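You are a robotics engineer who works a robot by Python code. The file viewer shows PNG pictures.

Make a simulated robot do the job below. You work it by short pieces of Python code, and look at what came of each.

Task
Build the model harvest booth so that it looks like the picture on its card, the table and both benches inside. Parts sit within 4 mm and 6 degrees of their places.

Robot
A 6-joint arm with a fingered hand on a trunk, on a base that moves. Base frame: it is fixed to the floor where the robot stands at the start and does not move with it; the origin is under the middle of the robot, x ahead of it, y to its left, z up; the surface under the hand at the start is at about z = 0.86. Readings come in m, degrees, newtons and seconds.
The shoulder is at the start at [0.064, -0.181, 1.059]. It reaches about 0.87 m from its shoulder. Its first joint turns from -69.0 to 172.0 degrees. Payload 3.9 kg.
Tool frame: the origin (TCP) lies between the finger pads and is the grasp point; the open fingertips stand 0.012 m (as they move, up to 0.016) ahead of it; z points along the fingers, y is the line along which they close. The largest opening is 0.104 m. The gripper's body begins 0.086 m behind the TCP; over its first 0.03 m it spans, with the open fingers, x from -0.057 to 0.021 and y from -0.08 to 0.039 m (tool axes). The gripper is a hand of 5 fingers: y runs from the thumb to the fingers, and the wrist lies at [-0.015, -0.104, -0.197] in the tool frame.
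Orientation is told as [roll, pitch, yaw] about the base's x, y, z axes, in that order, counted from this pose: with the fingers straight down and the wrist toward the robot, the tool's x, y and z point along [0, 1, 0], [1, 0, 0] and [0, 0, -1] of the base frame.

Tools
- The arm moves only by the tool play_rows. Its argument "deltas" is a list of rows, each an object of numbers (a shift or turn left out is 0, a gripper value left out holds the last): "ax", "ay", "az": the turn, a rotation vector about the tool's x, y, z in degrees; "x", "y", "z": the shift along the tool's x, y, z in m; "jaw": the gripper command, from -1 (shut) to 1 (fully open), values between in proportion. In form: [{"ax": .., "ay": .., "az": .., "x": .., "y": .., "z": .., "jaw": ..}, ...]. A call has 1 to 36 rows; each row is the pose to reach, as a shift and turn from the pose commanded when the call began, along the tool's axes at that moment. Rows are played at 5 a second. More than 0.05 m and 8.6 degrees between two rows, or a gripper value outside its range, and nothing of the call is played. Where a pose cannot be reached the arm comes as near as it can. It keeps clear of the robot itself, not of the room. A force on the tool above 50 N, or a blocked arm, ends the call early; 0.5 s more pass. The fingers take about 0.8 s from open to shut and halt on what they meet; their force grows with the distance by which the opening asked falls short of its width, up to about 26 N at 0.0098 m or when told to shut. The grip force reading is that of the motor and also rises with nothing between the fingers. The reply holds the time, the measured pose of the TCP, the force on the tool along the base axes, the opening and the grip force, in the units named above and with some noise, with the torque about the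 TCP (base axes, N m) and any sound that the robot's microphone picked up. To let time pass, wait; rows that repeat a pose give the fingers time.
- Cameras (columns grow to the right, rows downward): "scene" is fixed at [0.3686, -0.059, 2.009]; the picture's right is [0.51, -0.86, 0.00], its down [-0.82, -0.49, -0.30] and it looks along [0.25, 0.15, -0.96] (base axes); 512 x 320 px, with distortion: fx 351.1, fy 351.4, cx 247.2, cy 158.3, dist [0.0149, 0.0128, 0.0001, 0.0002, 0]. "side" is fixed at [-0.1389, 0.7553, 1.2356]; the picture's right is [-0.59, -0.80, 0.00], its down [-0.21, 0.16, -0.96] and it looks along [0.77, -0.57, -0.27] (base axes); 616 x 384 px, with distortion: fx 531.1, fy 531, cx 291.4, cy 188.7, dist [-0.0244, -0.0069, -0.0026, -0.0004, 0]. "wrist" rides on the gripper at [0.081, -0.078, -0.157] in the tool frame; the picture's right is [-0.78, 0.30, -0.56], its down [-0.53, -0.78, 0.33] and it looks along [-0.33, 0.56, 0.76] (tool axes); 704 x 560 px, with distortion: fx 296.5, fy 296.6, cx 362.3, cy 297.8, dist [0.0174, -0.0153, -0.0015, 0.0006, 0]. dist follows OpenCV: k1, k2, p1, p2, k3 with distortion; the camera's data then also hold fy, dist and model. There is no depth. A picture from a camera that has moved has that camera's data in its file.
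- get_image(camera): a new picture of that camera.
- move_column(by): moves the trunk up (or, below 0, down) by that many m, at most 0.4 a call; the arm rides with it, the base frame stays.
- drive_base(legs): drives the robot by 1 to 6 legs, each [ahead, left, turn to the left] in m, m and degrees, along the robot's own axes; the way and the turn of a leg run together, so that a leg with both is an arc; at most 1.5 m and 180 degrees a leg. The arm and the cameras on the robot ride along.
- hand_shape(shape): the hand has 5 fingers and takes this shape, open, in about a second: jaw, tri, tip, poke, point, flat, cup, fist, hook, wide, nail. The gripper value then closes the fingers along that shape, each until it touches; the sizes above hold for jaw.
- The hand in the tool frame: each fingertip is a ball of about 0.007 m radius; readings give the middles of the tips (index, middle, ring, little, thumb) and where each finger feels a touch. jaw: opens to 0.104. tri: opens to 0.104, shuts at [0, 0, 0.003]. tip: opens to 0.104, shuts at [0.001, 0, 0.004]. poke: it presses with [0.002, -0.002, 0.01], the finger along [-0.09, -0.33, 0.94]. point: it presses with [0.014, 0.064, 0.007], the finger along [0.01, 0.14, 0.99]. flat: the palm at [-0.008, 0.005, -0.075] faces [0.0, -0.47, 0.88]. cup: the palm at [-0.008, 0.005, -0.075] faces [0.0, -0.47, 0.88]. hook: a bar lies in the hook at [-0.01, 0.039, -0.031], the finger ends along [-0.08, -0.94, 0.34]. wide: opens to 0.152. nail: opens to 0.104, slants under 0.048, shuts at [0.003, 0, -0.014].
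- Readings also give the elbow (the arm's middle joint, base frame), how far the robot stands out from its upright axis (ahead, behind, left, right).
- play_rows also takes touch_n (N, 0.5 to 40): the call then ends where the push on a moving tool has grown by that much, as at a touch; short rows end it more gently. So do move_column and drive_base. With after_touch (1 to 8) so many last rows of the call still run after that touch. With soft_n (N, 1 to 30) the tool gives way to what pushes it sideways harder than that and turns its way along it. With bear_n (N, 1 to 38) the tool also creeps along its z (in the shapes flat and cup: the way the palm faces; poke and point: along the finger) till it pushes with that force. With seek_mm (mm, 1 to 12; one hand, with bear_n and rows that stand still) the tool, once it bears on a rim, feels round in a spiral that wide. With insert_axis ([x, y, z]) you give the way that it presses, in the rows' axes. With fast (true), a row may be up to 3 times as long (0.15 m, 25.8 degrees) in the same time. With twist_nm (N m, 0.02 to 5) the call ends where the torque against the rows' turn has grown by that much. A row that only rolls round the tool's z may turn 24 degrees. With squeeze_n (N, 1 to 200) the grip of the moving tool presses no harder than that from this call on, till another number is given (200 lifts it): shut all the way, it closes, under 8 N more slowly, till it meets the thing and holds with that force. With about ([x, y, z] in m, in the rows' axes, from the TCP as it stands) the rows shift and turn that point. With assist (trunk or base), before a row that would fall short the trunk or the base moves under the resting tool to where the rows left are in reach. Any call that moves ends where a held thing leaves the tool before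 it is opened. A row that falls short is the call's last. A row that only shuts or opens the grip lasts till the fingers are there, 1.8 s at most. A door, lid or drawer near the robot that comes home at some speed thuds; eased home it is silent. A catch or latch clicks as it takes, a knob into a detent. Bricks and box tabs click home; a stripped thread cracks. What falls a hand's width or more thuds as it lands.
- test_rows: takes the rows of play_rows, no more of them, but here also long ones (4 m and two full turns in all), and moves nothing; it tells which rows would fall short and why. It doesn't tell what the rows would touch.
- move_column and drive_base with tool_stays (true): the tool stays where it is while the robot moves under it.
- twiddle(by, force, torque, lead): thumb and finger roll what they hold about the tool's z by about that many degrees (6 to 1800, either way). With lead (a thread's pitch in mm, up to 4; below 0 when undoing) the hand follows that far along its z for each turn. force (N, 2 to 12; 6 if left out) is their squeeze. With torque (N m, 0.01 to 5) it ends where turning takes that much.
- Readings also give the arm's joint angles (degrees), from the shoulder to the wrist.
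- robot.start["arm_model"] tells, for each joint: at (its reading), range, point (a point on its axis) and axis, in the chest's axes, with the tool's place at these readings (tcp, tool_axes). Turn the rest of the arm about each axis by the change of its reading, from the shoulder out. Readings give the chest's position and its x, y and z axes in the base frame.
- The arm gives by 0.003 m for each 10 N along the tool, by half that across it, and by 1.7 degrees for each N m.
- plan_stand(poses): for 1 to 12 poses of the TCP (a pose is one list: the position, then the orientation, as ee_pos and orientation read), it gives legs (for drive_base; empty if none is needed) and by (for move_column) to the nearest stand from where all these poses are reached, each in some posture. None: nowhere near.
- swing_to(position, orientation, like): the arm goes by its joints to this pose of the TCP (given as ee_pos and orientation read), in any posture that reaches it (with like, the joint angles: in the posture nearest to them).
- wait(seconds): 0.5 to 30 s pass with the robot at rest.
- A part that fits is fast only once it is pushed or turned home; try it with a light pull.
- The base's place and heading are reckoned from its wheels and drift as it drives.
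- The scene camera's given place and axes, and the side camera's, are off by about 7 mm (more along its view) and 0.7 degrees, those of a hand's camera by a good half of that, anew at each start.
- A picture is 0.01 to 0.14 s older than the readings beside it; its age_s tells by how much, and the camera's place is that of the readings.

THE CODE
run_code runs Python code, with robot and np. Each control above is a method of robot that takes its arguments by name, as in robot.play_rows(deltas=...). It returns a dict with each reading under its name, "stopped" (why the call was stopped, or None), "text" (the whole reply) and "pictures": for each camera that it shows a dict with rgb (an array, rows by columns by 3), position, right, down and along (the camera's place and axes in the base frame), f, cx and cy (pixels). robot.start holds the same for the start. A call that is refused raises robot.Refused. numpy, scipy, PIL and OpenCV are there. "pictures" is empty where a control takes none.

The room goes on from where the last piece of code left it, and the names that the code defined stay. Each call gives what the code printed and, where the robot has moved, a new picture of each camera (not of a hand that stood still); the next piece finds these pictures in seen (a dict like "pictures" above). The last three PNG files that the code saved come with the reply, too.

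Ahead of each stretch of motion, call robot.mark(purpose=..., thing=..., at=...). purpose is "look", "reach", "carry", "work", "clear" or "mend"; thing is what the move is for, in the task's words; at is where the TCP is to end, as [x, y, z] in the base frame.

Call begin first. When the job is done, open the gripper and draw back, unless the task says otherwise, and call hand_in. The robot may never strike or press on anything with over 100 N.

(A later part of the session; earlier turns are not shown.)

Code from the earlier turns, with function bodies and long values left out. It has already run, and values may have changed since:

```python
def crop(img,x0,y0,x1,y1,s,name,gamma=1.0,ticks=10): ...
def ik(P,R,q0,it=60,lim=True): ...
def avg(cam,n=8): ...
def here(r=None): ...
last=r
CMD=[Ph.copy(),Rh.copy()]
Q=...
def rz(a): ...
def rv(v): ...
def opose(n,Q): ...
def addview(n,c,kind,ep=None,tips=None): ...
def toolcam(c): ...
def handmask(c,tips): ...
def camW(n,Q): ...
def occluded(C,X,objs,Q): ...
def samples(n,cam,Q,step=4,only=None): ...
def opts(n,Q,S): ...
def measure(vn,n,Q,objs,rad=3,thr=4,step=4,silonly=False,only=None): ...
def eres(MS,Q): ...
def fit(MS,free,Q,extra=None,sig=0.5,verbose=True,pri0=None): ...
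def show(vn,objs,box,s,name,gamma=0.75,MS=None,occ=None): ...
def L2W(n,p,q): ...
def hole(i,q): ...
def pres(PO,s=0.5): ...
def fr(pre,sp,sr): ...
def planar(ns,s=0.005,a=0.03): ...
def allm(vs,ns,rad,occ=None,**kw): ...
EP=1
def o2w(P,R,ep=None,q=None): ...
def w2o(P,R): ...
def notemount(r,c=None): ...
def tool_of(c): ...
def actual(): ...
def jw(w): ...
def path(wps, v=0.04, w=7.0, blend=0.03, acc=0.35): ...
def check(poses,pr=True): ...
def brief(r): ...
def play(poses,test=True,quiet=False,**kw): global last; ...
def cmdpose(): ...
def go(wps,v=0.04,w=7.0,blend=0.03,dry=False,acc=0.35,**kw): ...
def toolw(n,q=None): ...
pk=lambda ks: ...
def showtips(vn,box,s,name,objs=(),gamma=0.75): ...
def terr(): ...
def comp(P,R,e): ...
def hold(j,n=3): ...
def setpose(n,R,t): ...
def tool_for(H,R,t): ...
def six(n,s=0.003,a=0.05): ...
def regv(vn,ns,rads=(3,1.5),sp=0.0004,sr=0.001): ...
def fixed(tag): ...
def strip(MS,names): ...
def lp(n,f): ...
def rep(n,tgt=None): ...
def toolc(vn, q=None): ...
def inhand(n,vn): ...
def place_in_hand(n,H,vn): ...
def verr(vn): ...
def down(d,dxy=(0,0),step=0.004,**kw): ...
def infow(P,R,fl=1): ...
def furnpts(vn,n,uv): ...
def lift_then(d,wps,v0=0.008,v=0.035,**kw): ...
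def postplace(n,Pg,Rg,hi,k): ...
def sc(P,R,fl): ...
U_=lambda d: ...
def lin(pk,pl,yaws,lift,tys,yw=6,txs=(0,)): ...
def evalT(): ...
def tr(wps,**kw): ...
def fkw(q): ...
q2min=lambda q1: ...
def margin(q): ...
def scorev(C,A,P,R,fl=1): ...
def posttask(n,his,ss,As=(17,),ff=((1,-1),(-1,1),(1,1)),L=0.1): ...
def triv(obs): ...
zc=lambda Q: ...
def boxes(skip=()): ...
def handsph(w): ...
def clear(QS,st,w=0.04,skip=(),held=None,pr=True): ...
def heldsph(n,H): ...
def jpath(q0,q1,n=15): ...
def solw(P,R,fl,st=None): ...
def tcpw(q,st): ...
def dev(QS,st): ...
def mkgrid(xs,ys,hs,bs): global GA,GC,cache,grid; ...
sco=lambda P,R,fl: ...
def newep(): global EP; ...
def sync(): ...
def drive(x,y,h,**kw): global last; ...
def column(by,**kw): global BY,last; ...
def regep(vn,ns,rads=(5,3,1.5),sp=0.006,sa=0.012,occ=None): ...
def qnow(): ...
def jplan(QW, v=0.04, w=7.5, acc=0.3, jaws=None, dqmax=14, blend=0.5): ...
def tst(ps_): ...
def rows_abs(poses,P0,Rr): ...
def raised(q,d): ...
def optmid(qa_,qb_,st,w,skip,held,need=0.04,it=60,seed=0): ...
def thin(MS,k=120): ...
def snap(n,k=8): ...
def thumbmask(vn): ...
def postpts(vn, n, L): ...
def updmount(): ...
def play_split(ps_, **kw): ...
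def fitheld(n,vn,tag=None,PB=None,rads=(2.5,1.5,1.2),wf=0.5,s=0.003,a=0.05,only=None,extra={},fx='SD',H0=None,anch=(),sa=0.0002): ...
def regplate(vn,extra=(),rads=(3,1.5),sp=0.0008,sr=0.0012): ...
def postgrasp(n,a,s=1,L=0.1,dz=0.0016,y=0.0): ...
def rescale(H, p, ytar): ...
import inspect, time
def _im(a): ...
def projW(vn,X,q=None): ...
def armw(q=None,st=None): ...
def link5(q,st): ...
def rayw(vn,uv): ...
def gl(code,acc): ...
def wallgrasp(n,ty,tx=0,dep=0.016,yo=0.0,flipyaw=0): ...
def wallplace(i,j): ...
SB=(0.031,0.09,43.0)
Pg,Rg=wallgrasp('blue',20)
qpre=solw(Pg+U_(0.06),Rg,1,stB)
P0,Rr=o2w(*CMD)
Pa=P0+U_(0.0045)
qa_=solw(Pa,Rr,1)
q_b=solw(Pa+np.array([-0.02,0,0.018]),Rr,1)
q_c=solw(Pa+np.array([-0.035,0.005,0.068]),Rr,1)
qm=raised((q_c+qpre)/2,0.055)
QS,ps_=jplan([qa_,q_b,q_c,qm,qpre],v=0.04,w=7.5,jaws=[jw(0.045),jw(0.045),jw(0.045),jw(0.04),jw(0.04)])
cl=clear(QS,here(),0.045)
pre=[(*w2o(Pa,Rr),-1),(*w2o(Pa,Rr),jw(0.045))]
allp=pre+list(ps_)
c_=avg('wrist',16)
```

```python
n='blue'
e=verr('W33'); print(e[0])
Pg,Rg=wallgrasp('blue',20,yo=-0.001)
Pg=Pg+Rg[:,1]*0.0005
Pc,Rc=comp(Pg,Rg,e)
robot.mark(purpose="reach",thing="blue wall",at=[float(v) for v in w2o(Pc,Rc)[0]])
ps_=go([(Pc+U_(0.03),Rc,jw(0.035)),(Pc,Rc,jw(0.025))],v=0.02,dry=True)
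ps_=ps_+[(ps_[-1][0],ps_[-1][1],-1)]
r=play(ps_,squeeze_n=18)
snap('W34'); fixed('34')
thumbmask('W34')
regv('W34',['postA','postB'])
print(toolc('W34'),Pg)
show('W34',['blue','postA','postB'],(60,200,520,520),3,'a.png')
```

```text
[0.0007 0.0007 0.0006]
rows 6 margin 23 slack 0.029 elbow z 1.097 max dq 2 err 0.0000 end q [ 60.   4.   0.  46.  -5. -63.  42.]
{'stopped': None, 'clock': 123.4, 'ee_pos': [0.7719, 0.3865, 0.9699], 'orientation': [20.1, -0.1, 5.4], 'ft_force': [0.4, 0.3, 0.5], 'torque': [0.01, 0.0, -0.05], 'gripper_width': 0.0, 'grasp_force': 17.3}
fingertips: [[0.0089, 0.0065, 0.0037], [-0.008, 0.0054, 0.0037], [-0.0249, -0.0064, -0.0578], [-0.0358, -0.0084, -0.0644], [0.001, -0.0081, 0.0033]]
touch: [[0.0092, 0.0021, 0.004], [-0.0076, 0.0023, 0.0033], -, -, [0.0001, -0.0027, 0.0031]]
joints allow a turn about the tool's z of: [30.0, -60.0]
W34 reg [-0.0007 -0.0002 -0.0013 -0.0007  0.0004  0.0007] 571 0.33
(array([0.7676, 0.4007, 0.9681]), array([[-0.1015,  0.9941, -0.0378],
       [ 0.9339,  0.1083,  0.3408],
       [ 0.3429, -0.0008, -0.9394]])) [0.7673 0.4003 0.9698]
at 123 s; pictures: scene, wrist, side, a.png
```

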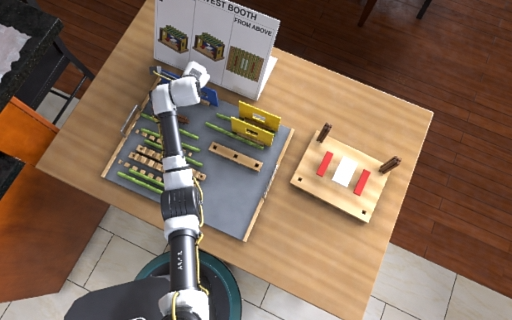

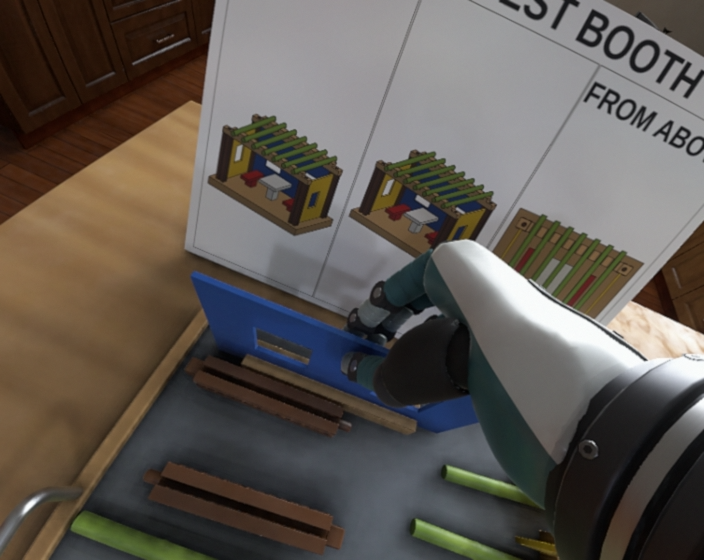

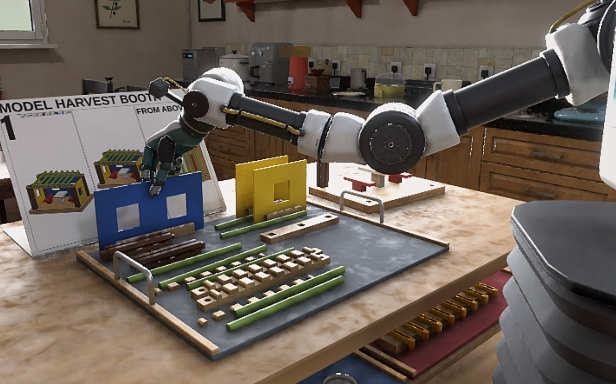

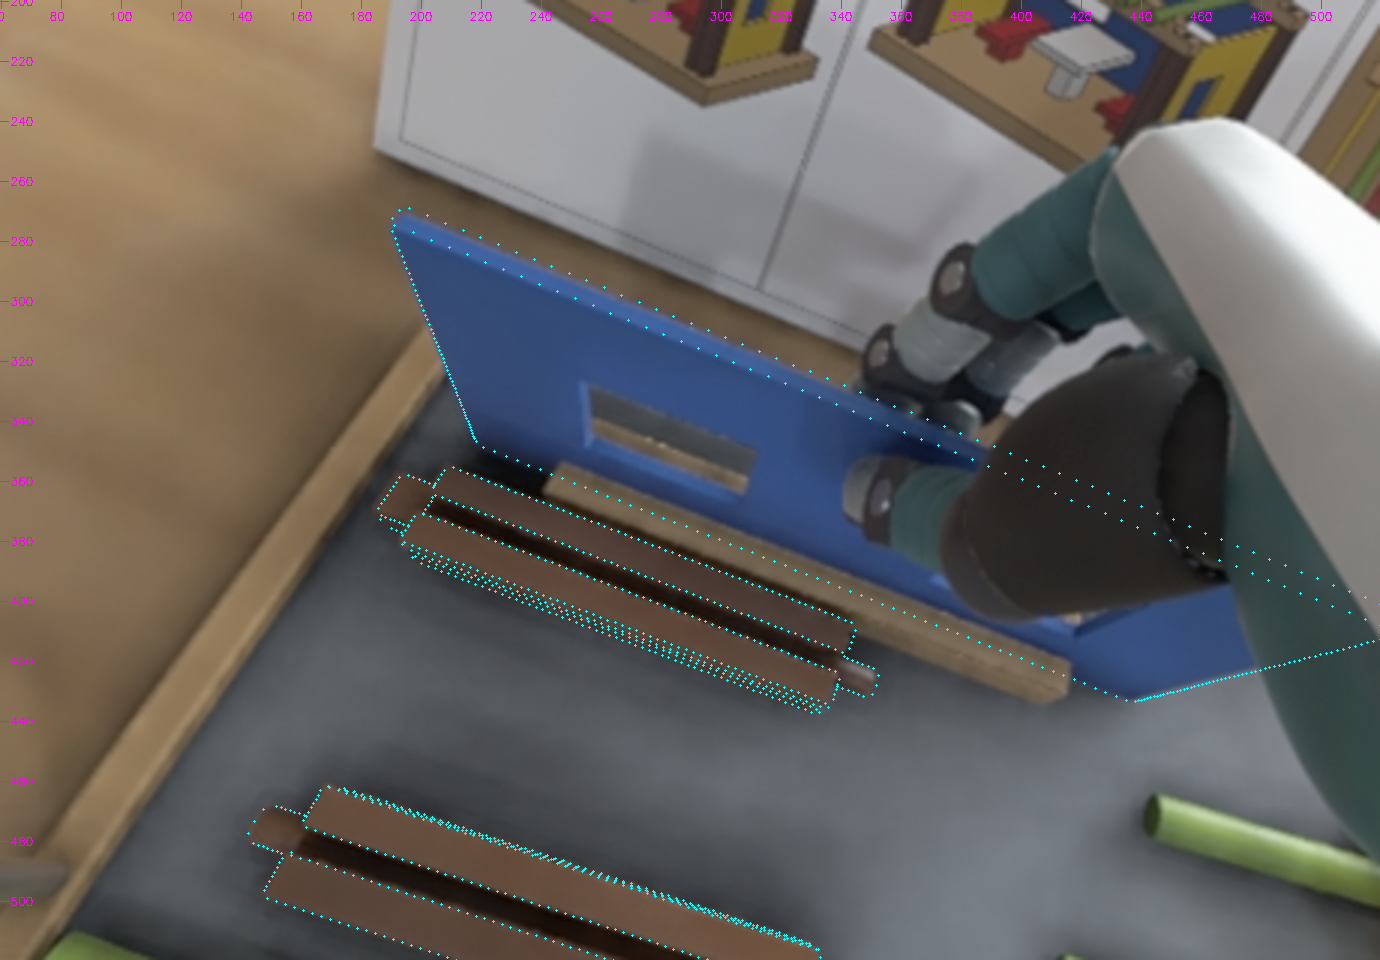

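```python
HP=fitheld(n,'W34','34',rads=(2.5,1.5,1.2))
print(HP)
Rwo=rz(Q['plate.a']); two=wallplace(1,2)
e=verr('W34')
Ph,Rh=comp(*tool_for(HP,Rwo,two+U_(0.12+0.019)),e)
P0,Rr=o2w(*CMD)
wps=[(P0+U_(0.09)+np.array([0,-0.005,0]),Rr,-1),(P0+np.array([0.005,-0.06,0.165]),Rr,-1),(Ph+np.array([-0.003,0.05,0.018]),Rh,-1),(Ph,Rh,-1)]
def qsof(ps_,q0=None):
    c,A=here(); q=qnow() if q0 is None else q0; out=[]
    for P,R,_ in ps_:
        q=ik(A.T@(P-c),A.T@R,q,lim=False)
        if isinstance(q,tuple): q=q[0]
        out.append(np.array(q))
    return out
ps_=lift_then(0.028,wps,v0=0.008,v=0.04,dry=True)
print(len(ps_)); check(ps_)
QS=qsof(ps_)
cl=clear(QS[3:],here(),0.004,skip=('blue',),held=heldsph(n,HP))
print(cl['held']); tst(ps_)
for p_ in ps_: print(np.round(o2w(p_[0],p_[1])[0],3),end=' ')
```

```text
W34:167/0.28 S34:37/0.66 D34:120/0.27 sd [0.0001 0.0002 0.0002 0.0011 0.0027 0.0015]
blue [0.7671 0.4013 0.8674] [ 0.53 -0.33  6.6 ]
(array([[ 0.0085,  0.9425,  0.3341],
       [ 1.    , -0.0068, -0.0064],
       [-0.0038,  0.3342, -0.9425]]), array([-0.0339, -0.0004,  0.0948]))
Traceback (most recent call last):
  File "code104", line 15, in <module>
    ps_=lift_then(0.028,wps,v0=0.008,v=0.04,dry=True)
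  File "code42", line 5, in lift_then
    try: ps_+=go(wps,v=v,dry=True,**kw)
              ~~^^^^^^^^^^^^^^^^^^^^^^^
TypeError: go() got multiple values for keyword argument 'dry'
at 123 s; pictures: none, as the robot has not moved
```

```python
ps_=lift_then(0.028,wps,v0=0.008,v=0.04)
print(len(ps_)); check(ps_)
QS=qsof(ps_)
cl=clear(QS[5:],here(),0.004,skip=('blue',),held=heldsph(n,HP))
print(cl['held']); tst(ps_)
for p_ in ps_: print(np.round(o2w(p_[0],p_[1])[0],3),end=' ')
```

```text
rows 20 margin 20 slack 0.027 elbow z 1.108 max dq 8 err 0.0000 end q [ 58.  70.   0.  44.  55. -80.   3.]
25
rows 25 margin 20 slack 0.027 elbow z 1.097 max dq 8 err 0.0000 end q [ 58.  70.   0.  44.  55. -80.   3.]
  clear {'held': (0.006, 'post2', 19)}
(0.006, 'post2', 19)
25 every row is in reach
[0.767 0.4   0.972] [0.767 0.4   0.976] [0.767 0.4   0.983] [0.767 0.4   0.99 ] [0.767 0.4   0.995] [0.767 0.399 1.008] [0.767 0.396 1.035] [0.768 0.385 1.071] [0.77  0.363 1.102] [0.772 0.338 1.128] [0.778 0.303 1.135] [0.784 0.265 1.135] [0.79  0.227 1.135] [0.796 0.189 1.135] [0.802 0.15  1.136] [0.808 0.112 1.136] [0.814 0.074 1.136] [0.82  0.036 1.137] [ 0.826 -0.002  1.137] [ 0.832 -0.04   1.137] [ 0.838 -0.078  1.138] [ 0.844 -0.117  1.138] [ 0.849 -0.154  1.133] [ 0.85  -0.179  1.125] [ 0.851 -0.192  1.12 ]
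at 123 s; pictures: scene, wrist, side
```

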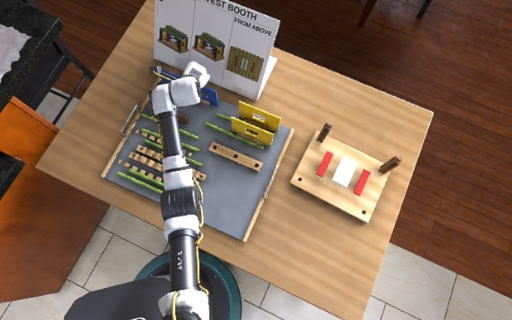

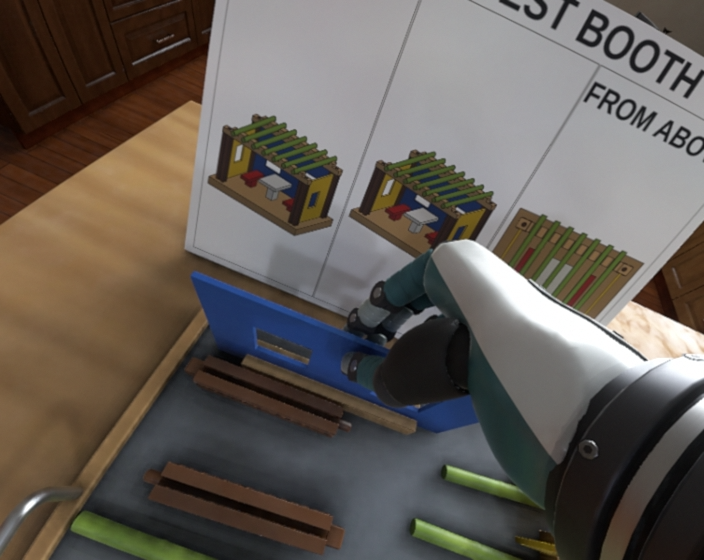

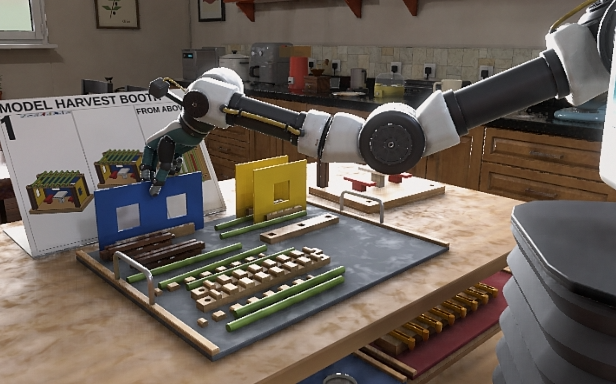

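```python
Ph=Ph+U_(0.005)
wps=[(P0+U_(0.09)+np.array([0,-0.005,0]),Rr,-1),(P0+np.array([0.005,-0.06,0.168]),Rr,-1),(Ph+np.array([-0.003,0.05,0.016]),Rh,-1),(Ph,Rh,-1)]
ps_=lift_then(0.028,wps,v0=0.008,v=0.04)
robot.mark(purpose="carry",thing="blue wall",at=[float(v) for v in w2o(Ph-U_(0.144),Rh)[0]])
r=play(ps_)
snap('W35'); fixed('35')
place_in_hand(n,HP,'W35'); thumbmask('W35')
show('W35',['blue','plate','post1','post2'],(100,200,600,560),3,'a.png')
show('D35',['blue','plate','post1','post2'],(290,50,430,210),7,'b.png')
show('S35',['blue','plate','post1','post2'],(290,80,440,210),8,'c.png')
```

```text
rows 20 margin 20 slack 0.026 elbow z 1.108 max dq 9 err 0.0000 end q [ 60.  69.   0.  44.  54. -81.   3.]
{'stopped': None, 'clock': 129.1, 'ee_pos': [0.8499, -0.2072, 1.1269], 'orientation': [19.4, 0.3, 0.5], 'ft_force': [0.5, -0.7, -1.3], 'torque': [0.01, 0.01, 0.02], 'gripper_width': 0.0, 'grasp_force': 17.7}
fingertips: [[0.0092, 0.0057, 0.0037], [-0.0066, 0.0053, 0.0031], [-0.0254, -0.0039, -0.0646], [-0.0368, -0.0053, -0.0714], [0.001, -0.0081, 0.0033]]
touch: [[0.0089, 0.0016, 0.0038], [-0.0069, 0.0022, 0.0022], -, -, [0.0008, -0.0027, 0.0028]]
joints allow a turn about the tool's z of: [50.0, -10.0]
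at 129 s; pictures: scene, wrist, side, a.png, b.png, c.png
```

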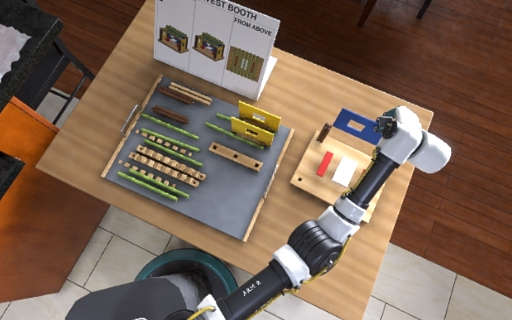

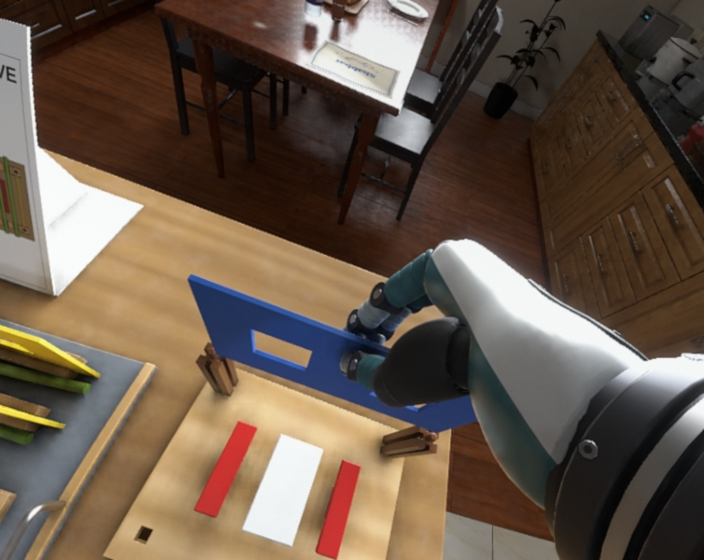

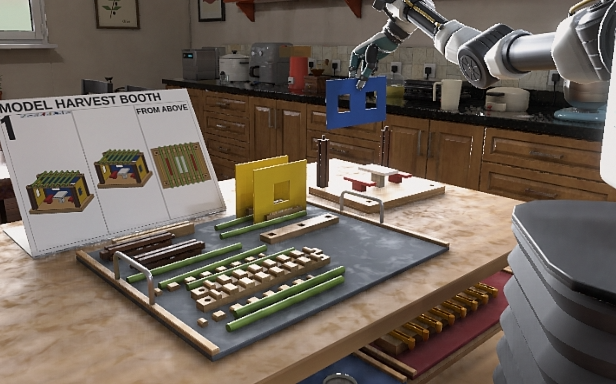

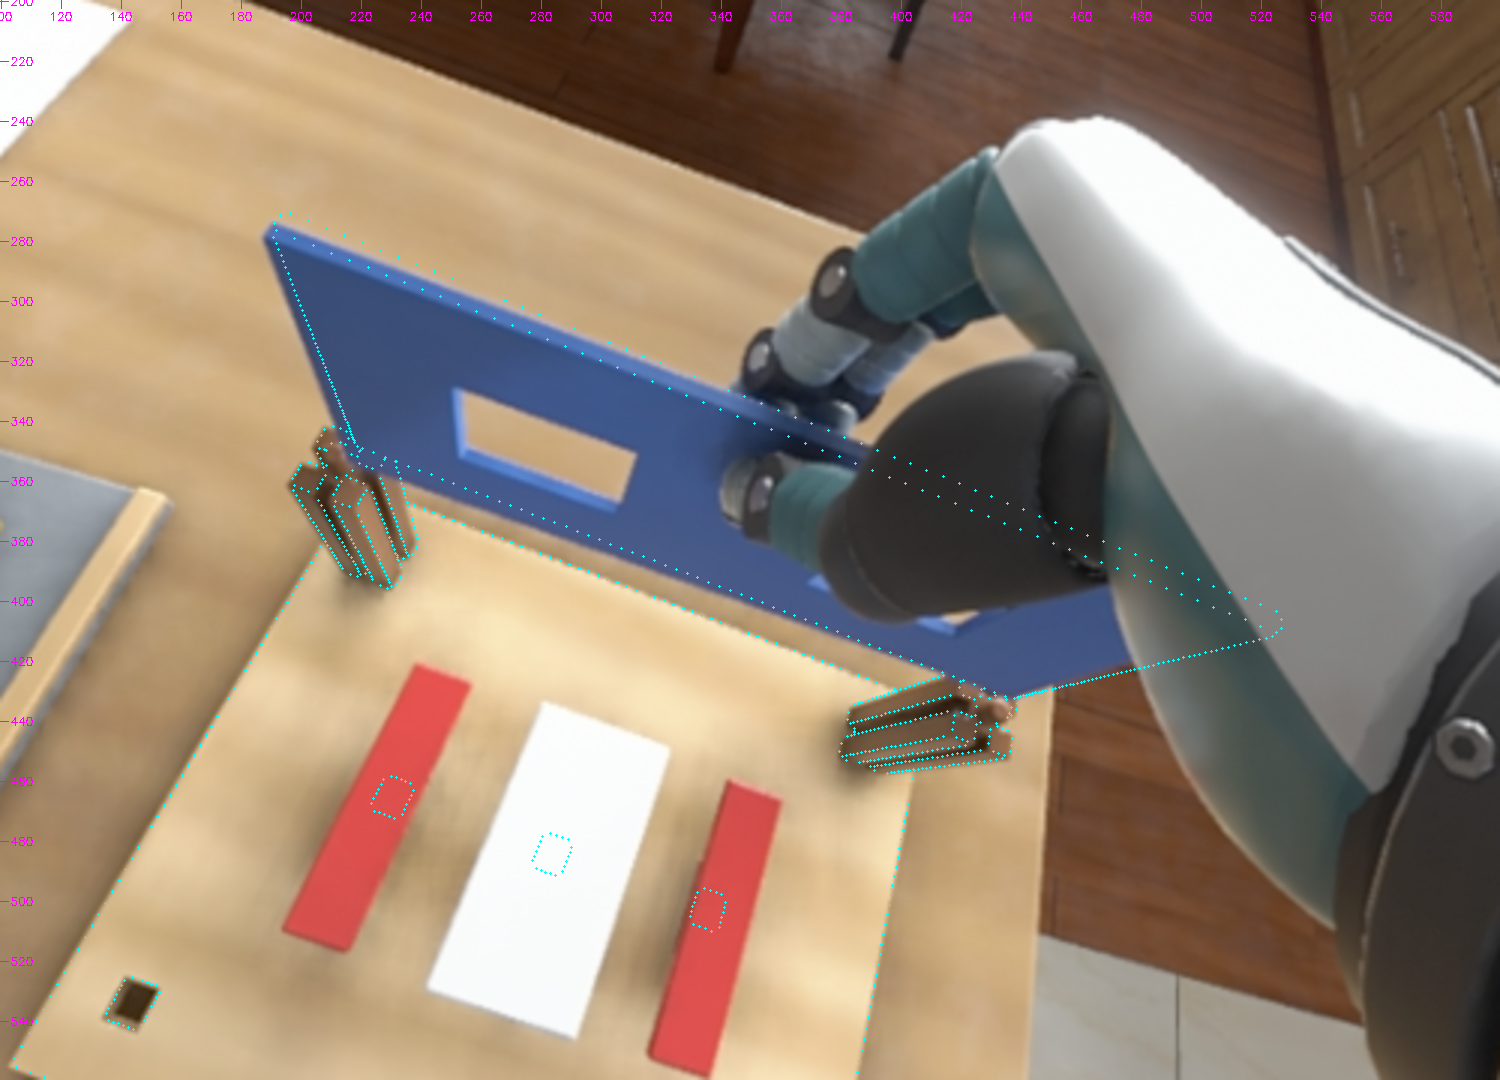

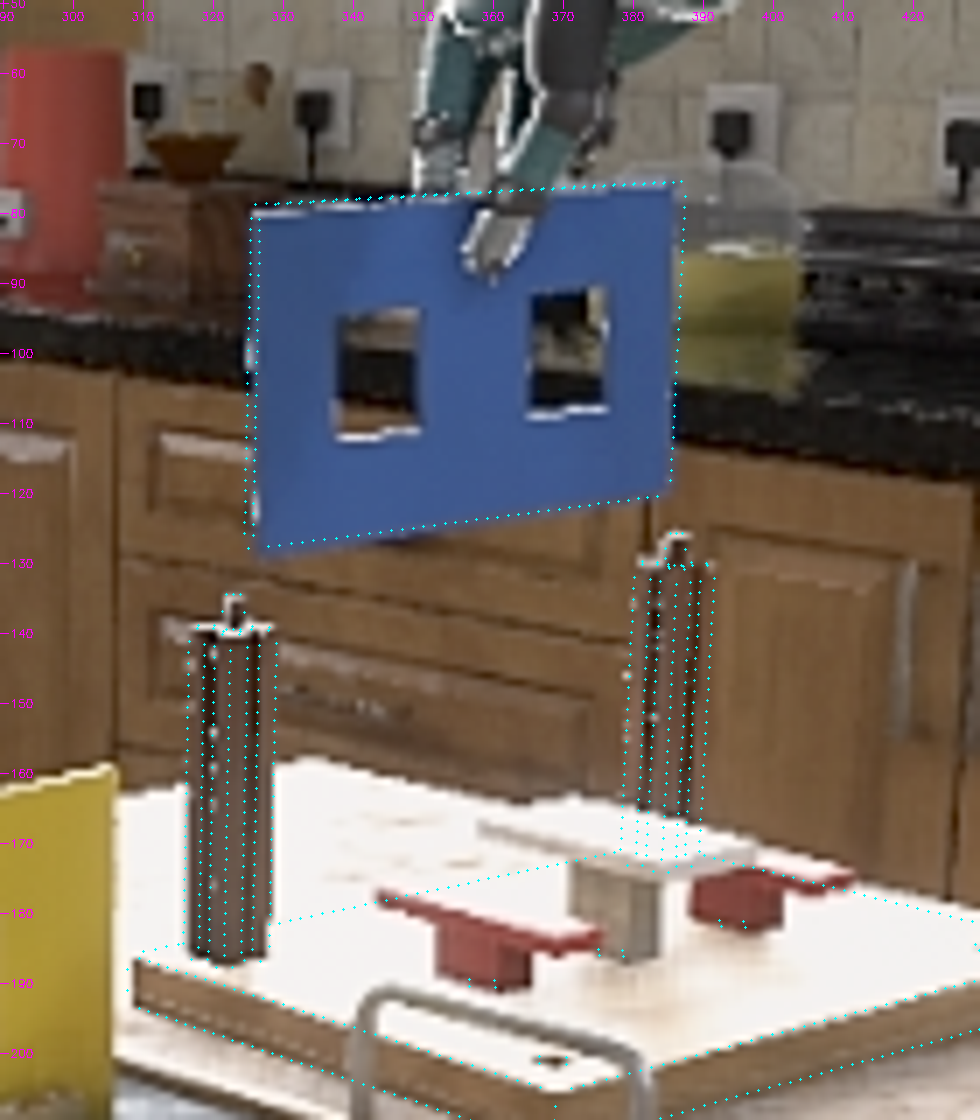

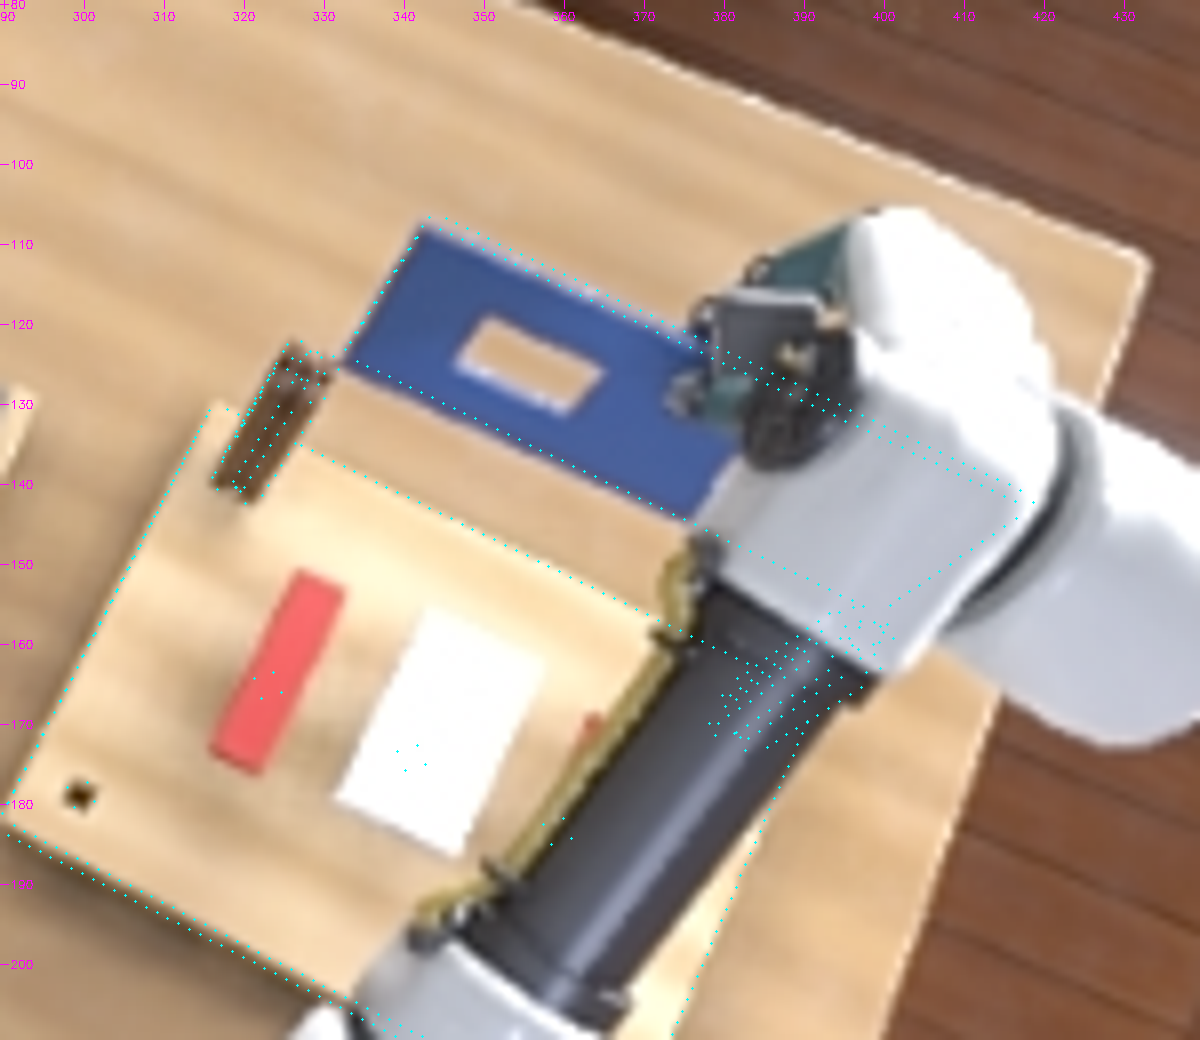

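```python
print({k:round(float(v),5) for k,v in Q.items() if '.' not in k and ':' not in k})
print([k for k in Q if k.startswith('blue')])
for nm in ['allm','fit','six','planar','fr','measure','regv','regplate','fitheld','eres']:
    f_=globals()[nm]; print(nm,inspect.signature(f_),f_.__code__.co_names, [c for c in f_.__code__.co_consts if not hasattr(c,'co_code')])
print(six('blue'),planar(['blue']),fr('W35:',0.001,0.002))
```

```text
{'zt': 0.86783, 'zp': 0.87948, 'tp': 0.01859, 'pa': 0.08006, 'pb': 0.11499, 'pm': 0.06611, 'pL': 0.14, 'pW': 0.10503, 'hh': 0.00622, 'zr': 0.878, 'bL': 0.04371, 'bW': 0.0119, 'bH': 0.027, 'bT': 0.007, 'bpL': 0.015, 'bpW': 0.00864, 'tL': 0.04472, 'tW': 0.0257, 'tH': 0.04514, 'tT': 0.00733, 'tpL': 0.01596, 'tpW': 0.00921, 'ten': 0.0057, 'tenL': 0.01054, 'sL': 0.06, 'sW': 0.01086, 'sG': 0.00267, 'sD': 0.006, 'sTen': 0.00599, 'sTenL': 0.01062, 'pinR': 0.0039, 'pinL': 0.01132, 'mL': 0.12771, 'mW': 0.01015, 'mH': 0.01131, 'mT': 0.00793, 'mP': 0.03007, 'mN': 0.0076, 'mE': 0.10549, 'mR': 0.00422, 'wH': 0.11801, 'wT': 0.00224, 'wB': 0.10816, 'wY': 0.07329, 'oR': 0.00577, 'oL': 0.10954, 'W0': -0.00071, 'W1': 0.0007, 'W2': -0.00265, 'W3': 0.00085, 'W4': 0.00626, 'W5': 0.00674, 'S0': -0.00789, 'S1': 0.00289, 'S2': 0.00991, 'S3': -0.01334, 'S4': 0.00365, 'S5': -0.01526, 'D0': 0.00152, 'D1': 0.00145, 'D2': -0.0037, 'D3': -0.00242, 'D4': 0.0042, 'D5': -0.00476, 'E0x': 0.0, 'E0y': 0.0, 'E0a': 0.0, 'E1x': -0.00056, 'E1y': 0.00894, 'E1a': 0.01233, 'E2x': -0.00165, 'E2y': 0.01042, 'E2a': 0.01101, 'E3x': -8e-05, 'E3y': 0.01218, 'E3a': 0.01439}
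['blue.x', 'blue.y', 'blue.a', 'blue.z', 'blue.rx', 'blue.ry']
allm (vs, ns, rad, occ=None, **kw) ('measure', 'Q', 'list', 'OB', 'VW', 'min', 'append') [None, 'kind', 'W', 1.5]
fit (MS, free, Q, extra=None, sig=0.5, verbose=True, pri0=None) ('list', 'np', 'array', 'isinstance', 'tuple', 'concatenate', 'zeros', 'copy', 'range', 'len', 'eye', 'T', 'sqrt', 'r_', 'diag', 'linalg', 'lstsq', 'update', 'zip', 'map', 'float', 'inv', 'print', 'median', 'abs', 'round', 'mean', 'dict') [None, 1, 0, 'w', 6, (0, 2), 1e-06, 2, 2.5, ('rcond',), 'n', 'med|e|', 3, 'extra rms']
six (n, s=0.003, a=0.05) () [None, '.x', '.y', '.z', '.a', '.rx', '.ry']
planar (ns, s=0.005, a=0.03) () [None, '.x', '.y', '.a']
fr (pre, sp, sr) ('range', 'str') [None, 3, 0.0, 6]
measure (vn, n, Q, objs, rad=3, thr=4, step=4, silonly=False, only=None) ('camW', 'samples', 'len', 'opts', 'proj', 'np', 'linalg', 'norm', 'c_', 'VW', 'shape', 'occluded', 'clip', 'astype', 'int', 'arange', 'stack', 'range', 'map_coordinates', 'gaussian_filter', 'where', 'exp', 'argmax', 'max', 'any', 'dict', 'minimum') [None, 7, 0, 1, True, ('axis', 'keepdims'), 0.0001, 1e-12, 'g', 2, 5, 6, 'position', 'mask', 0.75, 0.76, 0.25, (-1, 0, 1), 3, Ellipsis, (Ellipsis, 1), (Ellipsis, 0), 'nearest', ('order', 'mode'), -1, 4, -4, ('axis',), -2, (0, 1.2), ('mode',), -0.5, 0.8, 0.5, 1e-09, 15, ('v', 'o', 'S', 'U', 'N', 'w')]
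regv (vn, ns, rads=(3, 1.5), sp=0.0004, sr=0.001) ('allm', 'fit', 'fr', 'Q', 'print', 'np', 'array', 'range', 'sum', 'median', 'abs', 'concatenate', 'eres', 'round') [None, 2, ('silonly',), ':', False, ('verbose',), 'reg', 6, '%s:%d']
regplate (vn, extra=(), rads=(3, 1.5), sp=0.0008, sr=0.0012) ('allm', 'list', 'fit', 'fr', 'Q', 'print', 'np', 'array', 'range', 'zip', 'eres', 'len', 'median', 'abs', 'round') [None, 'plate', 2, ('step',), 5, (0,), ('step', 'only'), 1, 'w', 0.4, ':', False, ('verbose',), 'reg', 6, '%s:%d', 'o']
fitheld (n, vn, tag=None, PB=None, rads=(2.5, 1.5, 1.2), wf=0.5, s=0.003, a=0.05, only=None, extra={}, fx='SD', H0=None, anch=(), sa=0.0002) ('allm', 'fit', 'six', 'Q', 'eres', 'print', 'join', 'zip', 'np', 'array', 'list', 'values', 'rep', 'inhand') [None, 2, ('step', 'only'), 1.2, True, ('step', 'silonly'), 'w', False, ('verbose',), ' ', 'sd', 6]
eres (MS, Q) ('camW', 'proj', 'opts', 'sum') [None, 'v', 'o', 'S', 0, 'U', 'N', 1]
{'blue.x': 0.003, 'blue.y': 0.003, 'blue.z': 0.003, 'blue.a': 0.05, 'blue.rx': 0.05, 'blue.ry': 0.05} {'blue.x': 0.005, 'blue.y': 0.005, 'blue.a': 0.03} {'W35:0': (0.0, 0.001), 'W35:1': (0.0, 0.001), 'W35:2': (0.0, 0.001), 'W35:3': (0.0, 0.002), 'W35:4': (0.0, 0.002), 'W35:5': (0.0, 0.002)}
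at 129 s; pictures: none, as the robot has not moved
```

```python
def jfit(vn,tag,held,static,lean=(),dims={},rads=(3,1.5,1.2),fx='D',wf=0.4,sp=0.0015,sr=0.002,s=0.004,a=0.05,sl=0.0004,al=0.006,extra=None,wstep=2):
    for rad in rads:
        M_=allm([vn],[held] if held else [],rad,step=wstep)+allm([vn],list(static)+list(lean),min(rad,2),step=wstep)
        if tag and held:
            for k in fx:
                F_=allm([k+tag],[held],1.5,step=2,silonly=True)
                for m in F_: m['w']=m['w']*wf
                M_+=F_
        free={**fr(vn+':',sp,sr),**dims}
        if held: free.update(six(held,s,a))
        for p_ in lean: free.update(six(p_,sl,al))
        sd=fit(M_,free,Q,verbose=False,extra=extra)
    print(vn,'reg',np.round([Q['%s:%d'%(vn,i)] for i in range(6)],4))
    print('  '.join('%s/%s:%d/%.2f'%(m['v'],m['o'],len(m['w']),np.median(np.abs(e_))) for m,e_ in zip(M_,eres(M_,Q))))
    if held: print('sd',np.round([sd[k] for k in six(held)],4)); rep(held)
    for p_ in lean: rep(p_)
    print({k:round(Q[k],5) for k in dims})
    return inhand(held,vn) if held else None
regplate('W35',extra=('post1','post2'),sp=0.002,sr=0.002)
place_in_hand(n,HP,'W35')
H35=jfit('W35','35',n,['plate'],lean=['post1','post2'],dims={'wT':0.0005},rads=(5,3,1.5,1.2))
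print(H35)
show('W35',['blue','post1','post2'],(180,260,260,400),8,'a.png')
show('W35',['blue','post1','post2'],(375,400,485,465),11,'b.png')
show('D35',['blue','post1','post2'],(310,65,400,150),11,'c.png')
```

```text
W35 reg [ 0.0006 -0.0002 -0.0006 -0.0002  0.0001  0.0005] [('plate', 155, np.float64(0.06)), ('post1', 5, np.float64(0.16)), ('post2', 17, np.float64(0.21))]
W35 reg [ 0.0005 -0.0001 -0.0006 -0.0004 -0.      0.0004]
W35/blue:168/0.06  W35/plate:155/0.05  W35/post1:123/0.15  W35/post2:146/0.17  D35/blue:100/0.24
sd [0.0003 0.0003 0.0003 0.0013 0.0027 0.0019]
blue [ 0.851  -0.1934  1.0257] [-0.79  1.67  3.03]
post1 [ 0.847  -0.0761  0.8794] [0.03 0.05 2.8 ]
post2 [ 0.8549 -0.3062  0.8791] [0.11 0.01 1.94]
{'wT': 0.00175}
(array([[ 0.0183,  0.9381,  0.3458],
       [ 0.9993, -0.0282,  0.0238],
       [ 0.0321,  0.3451, -0.938 ]]), array([-0.0342, -0.0034,  0.0952]))
at 129 s; pictures: a.png, b.png, c.png
```

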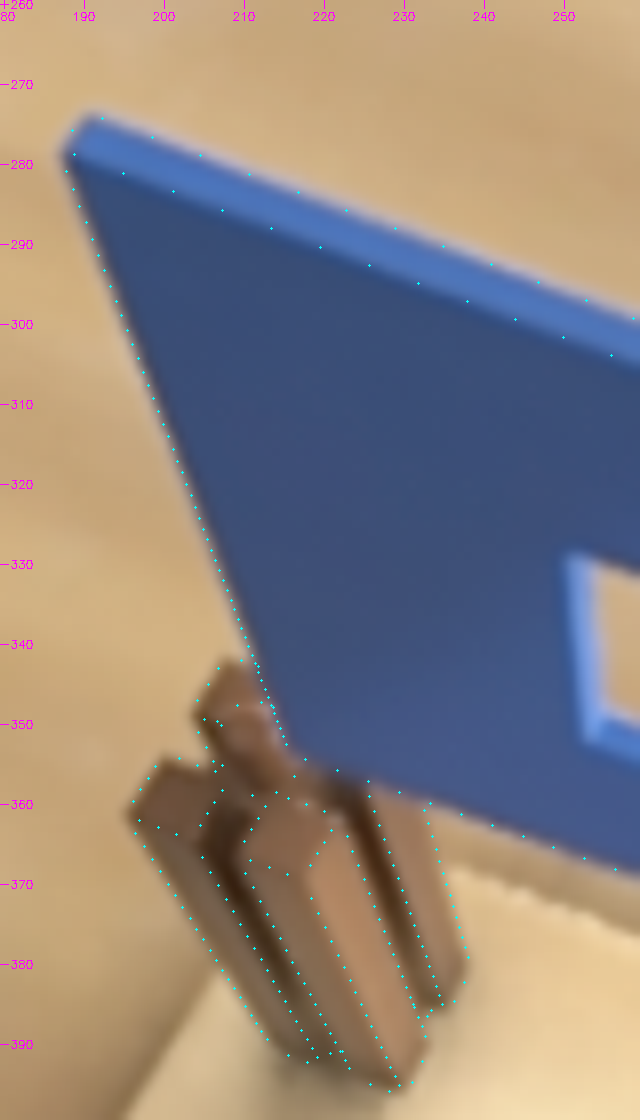

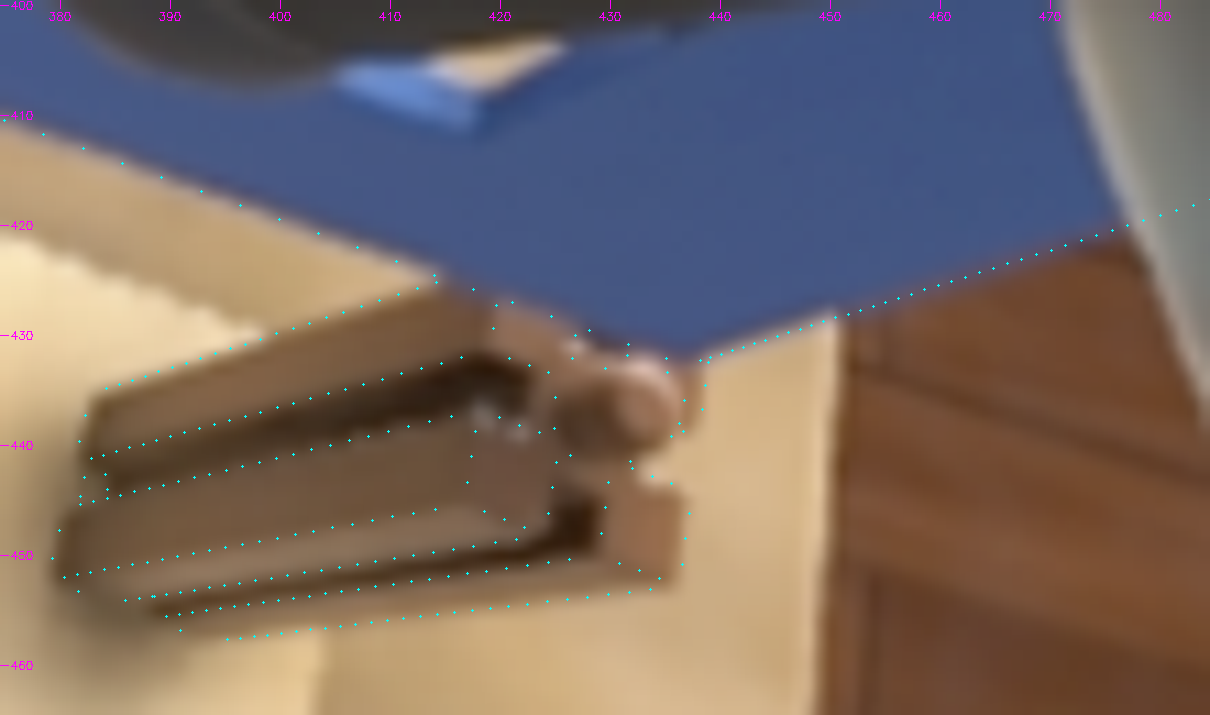

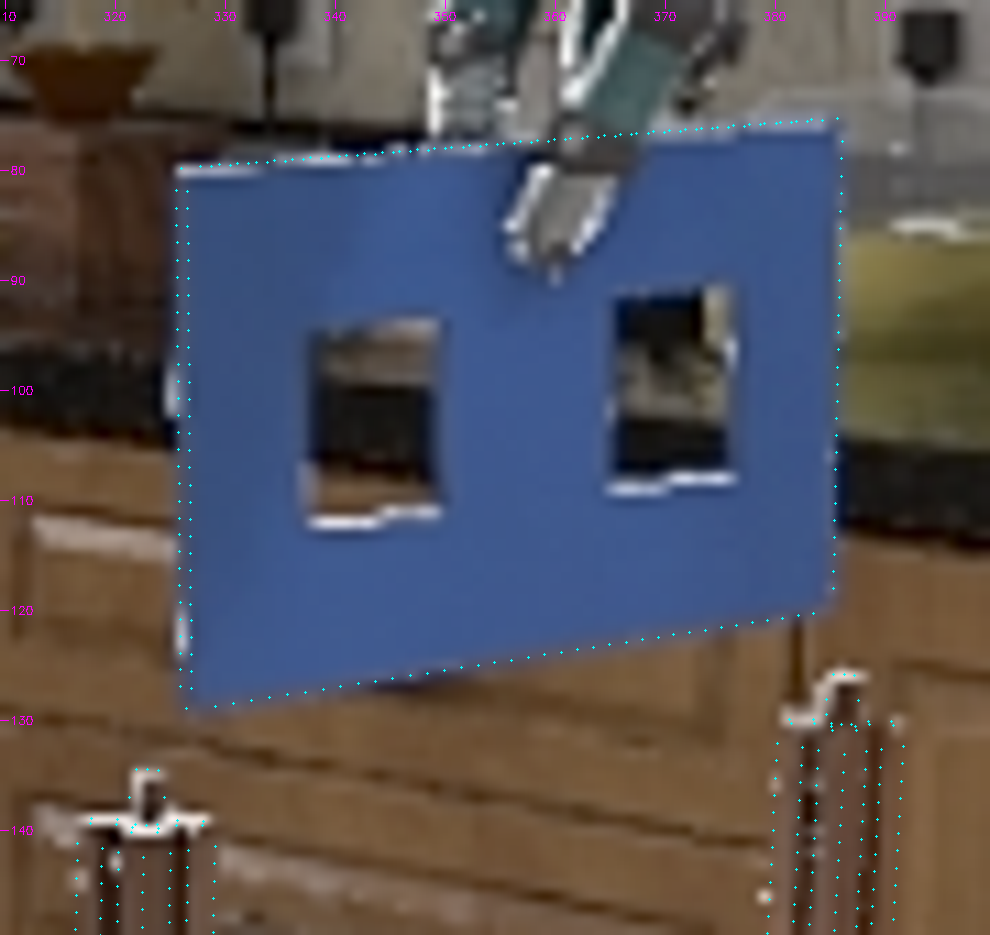

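```python
def slot(pA,pB,z=0.12):
    a=L2W(pA,(0,0,z),Q); b=L2W(pB,(0,0,z),Q)
    u=(a-b); u[2]=0; u/=np.linalg.norm(u)
    Rw=np.c_[np.cross(u,[0,0,1.]),u,[0,0,1.]]
    m=(a+b)/2; m[2]=Q['zp']+z
    return Rw,m
def wallerr(n,pA,pB,half):
    Rw,m=slot(pA,pB)
    for sg in (1,-1):
        print('  corner',sg,np.round((Rw.T@(L2W(n,(0,sg*half,0),Q)-m)-[0,sg*half,0])*1000,2),end='')
    print('  top',np.round(Rw.T@(L2W(n,(0,0,0.118),Q)-m-U_(0.118))*1000,2))
HP=H35
Rw,mw=slot('post1','post2'); print(mw,np.degrees(np.arctan2(Rw[1,0],Rw[0,0])))
wallerr(n,'post1','post2',Q['wB'])
e=verr('W35'); print(e)
Pc,Rc=comp(*tool_for(HP,Rw,mw+U_(0.0035)),e)
r=go([(Pc+U_(0.013),Rc,-1),(Pc,Rc,-1)],v=0.007,w=1.2,blend=0.004)
snap('W36'); fixed('36')
place_in_hand(n,HP,'W36'); thumbmask('W36')
regplate('W36',extra=('post1','post2'),sp=0.002,sr=0.002)
place_in_hand(n,HP,'W36')
H36=jfit('W36','36',n,['plate'],lean=['post1','post2'],rads=(2,1.5,1.2))
print(H36); wallerr(n,'post1','post2',Q['wB'])
show('W36',['blue','post1','post2'],(185,325,250,400),14,'a.png')
show('W36',['blue','post1','post2'],(385,405,465,460),14,'b.png')
show('D36',['blue','post1','post2'],(310,75,400,160),11,'c.png')
```

```text
[ 0.851  -0.1913  0.9995] 1.9315475859443378
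  corner 1 [-2.23 -2.11 24.73]  corner -1 [ 1.99 -2.05 27.69]  top [ 3.28 -0.4  26.15]
(array([ 0.0037, -0.0007,  0.0015]), array([[ 1.    , -0.0006,  0.0004],
       [ 0.0006,  1.    ,  0.0025],
       [-0.0004, -0.0025,  1.    ]]))
rows 6 margin 35 slack 0.028 elbow z 1.202 max dq 9 err 0.0000 end q [ 36.  78.   0.  54.  73. -69.  12.]
{'stopped': None, 'clock': 130.8, 'ee_pos': [0.8487, -0.2074, 1.1049], 'orientation': [20.5, -1.3, -0.4], 'ft_force': [-0.1, 0.5, -0.2], 'torque': [-0.01, 0.0, 0.0], 'gripper_width': 0.0, 'grasp_force': 17.9}
fingertips: [[0.0087, 0.0056, 0.0034], [-0.0066, 0.0053, 0.0031], [-0.0254, -0.0039, -0.0646], [-0.0368, -0.0053, -0.0714], [0.0023, -0.0077, 0.0031]]
touch: [[0.0089, 0.0022, 0.0035], [-0.0069, 0.0016, 0.0029], -, -, [0.0024, -0.0033, 0.0028]]
joints allow a turn about the tool's z of: [60.0, -10.0]
W36 reg [ 0.0016 -0.0008 -0.0013 -0.0008 -0.0006  0.0002] [('plate', 145, np.float64(0.07)), ('post1', 3, np.float64(0.28)), ('post2', 10, np.float64(0.16))]
W36 reg [ 0.0014 -0.0008 -0.0013 -0.0009 -0.0011  0.    ]
W36/blue:169/0.08  W36/plate:144/0.07  W36/post1:136/0.14  W36/post2:148/0.11  D36/blue:101/0.24
sd [0.0002 0.0003 0.0003 0.0013 0.0028 0.0018]
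blue [ 0.849  -0.1904  1.0032] [0.27 0.96 1.46]
post1 [ 0.8471 -0.076   0.8792] [0.08 0.02 2.89]
post2 [ 0.855  -0.3064  0.8789] [ 0.03 -0.05  2.23]
{}
(array([[ 0.0028,  0.9387,  0.3447],
       [ 0.999 , -0.0179,  0.0408],
       [ 0.0445,  0.3443, -0.9378]]), array([-0.0338, -0.005 ,  0.0949]))
  corner 1 [-1.1   0.98  4.23]  corner -1 [-2.88  0.99  3.19]  top [-0.02  0.41  3.69]
at 131 s; pictures: scene, wrist, side, a.png, b.png, c.png
```

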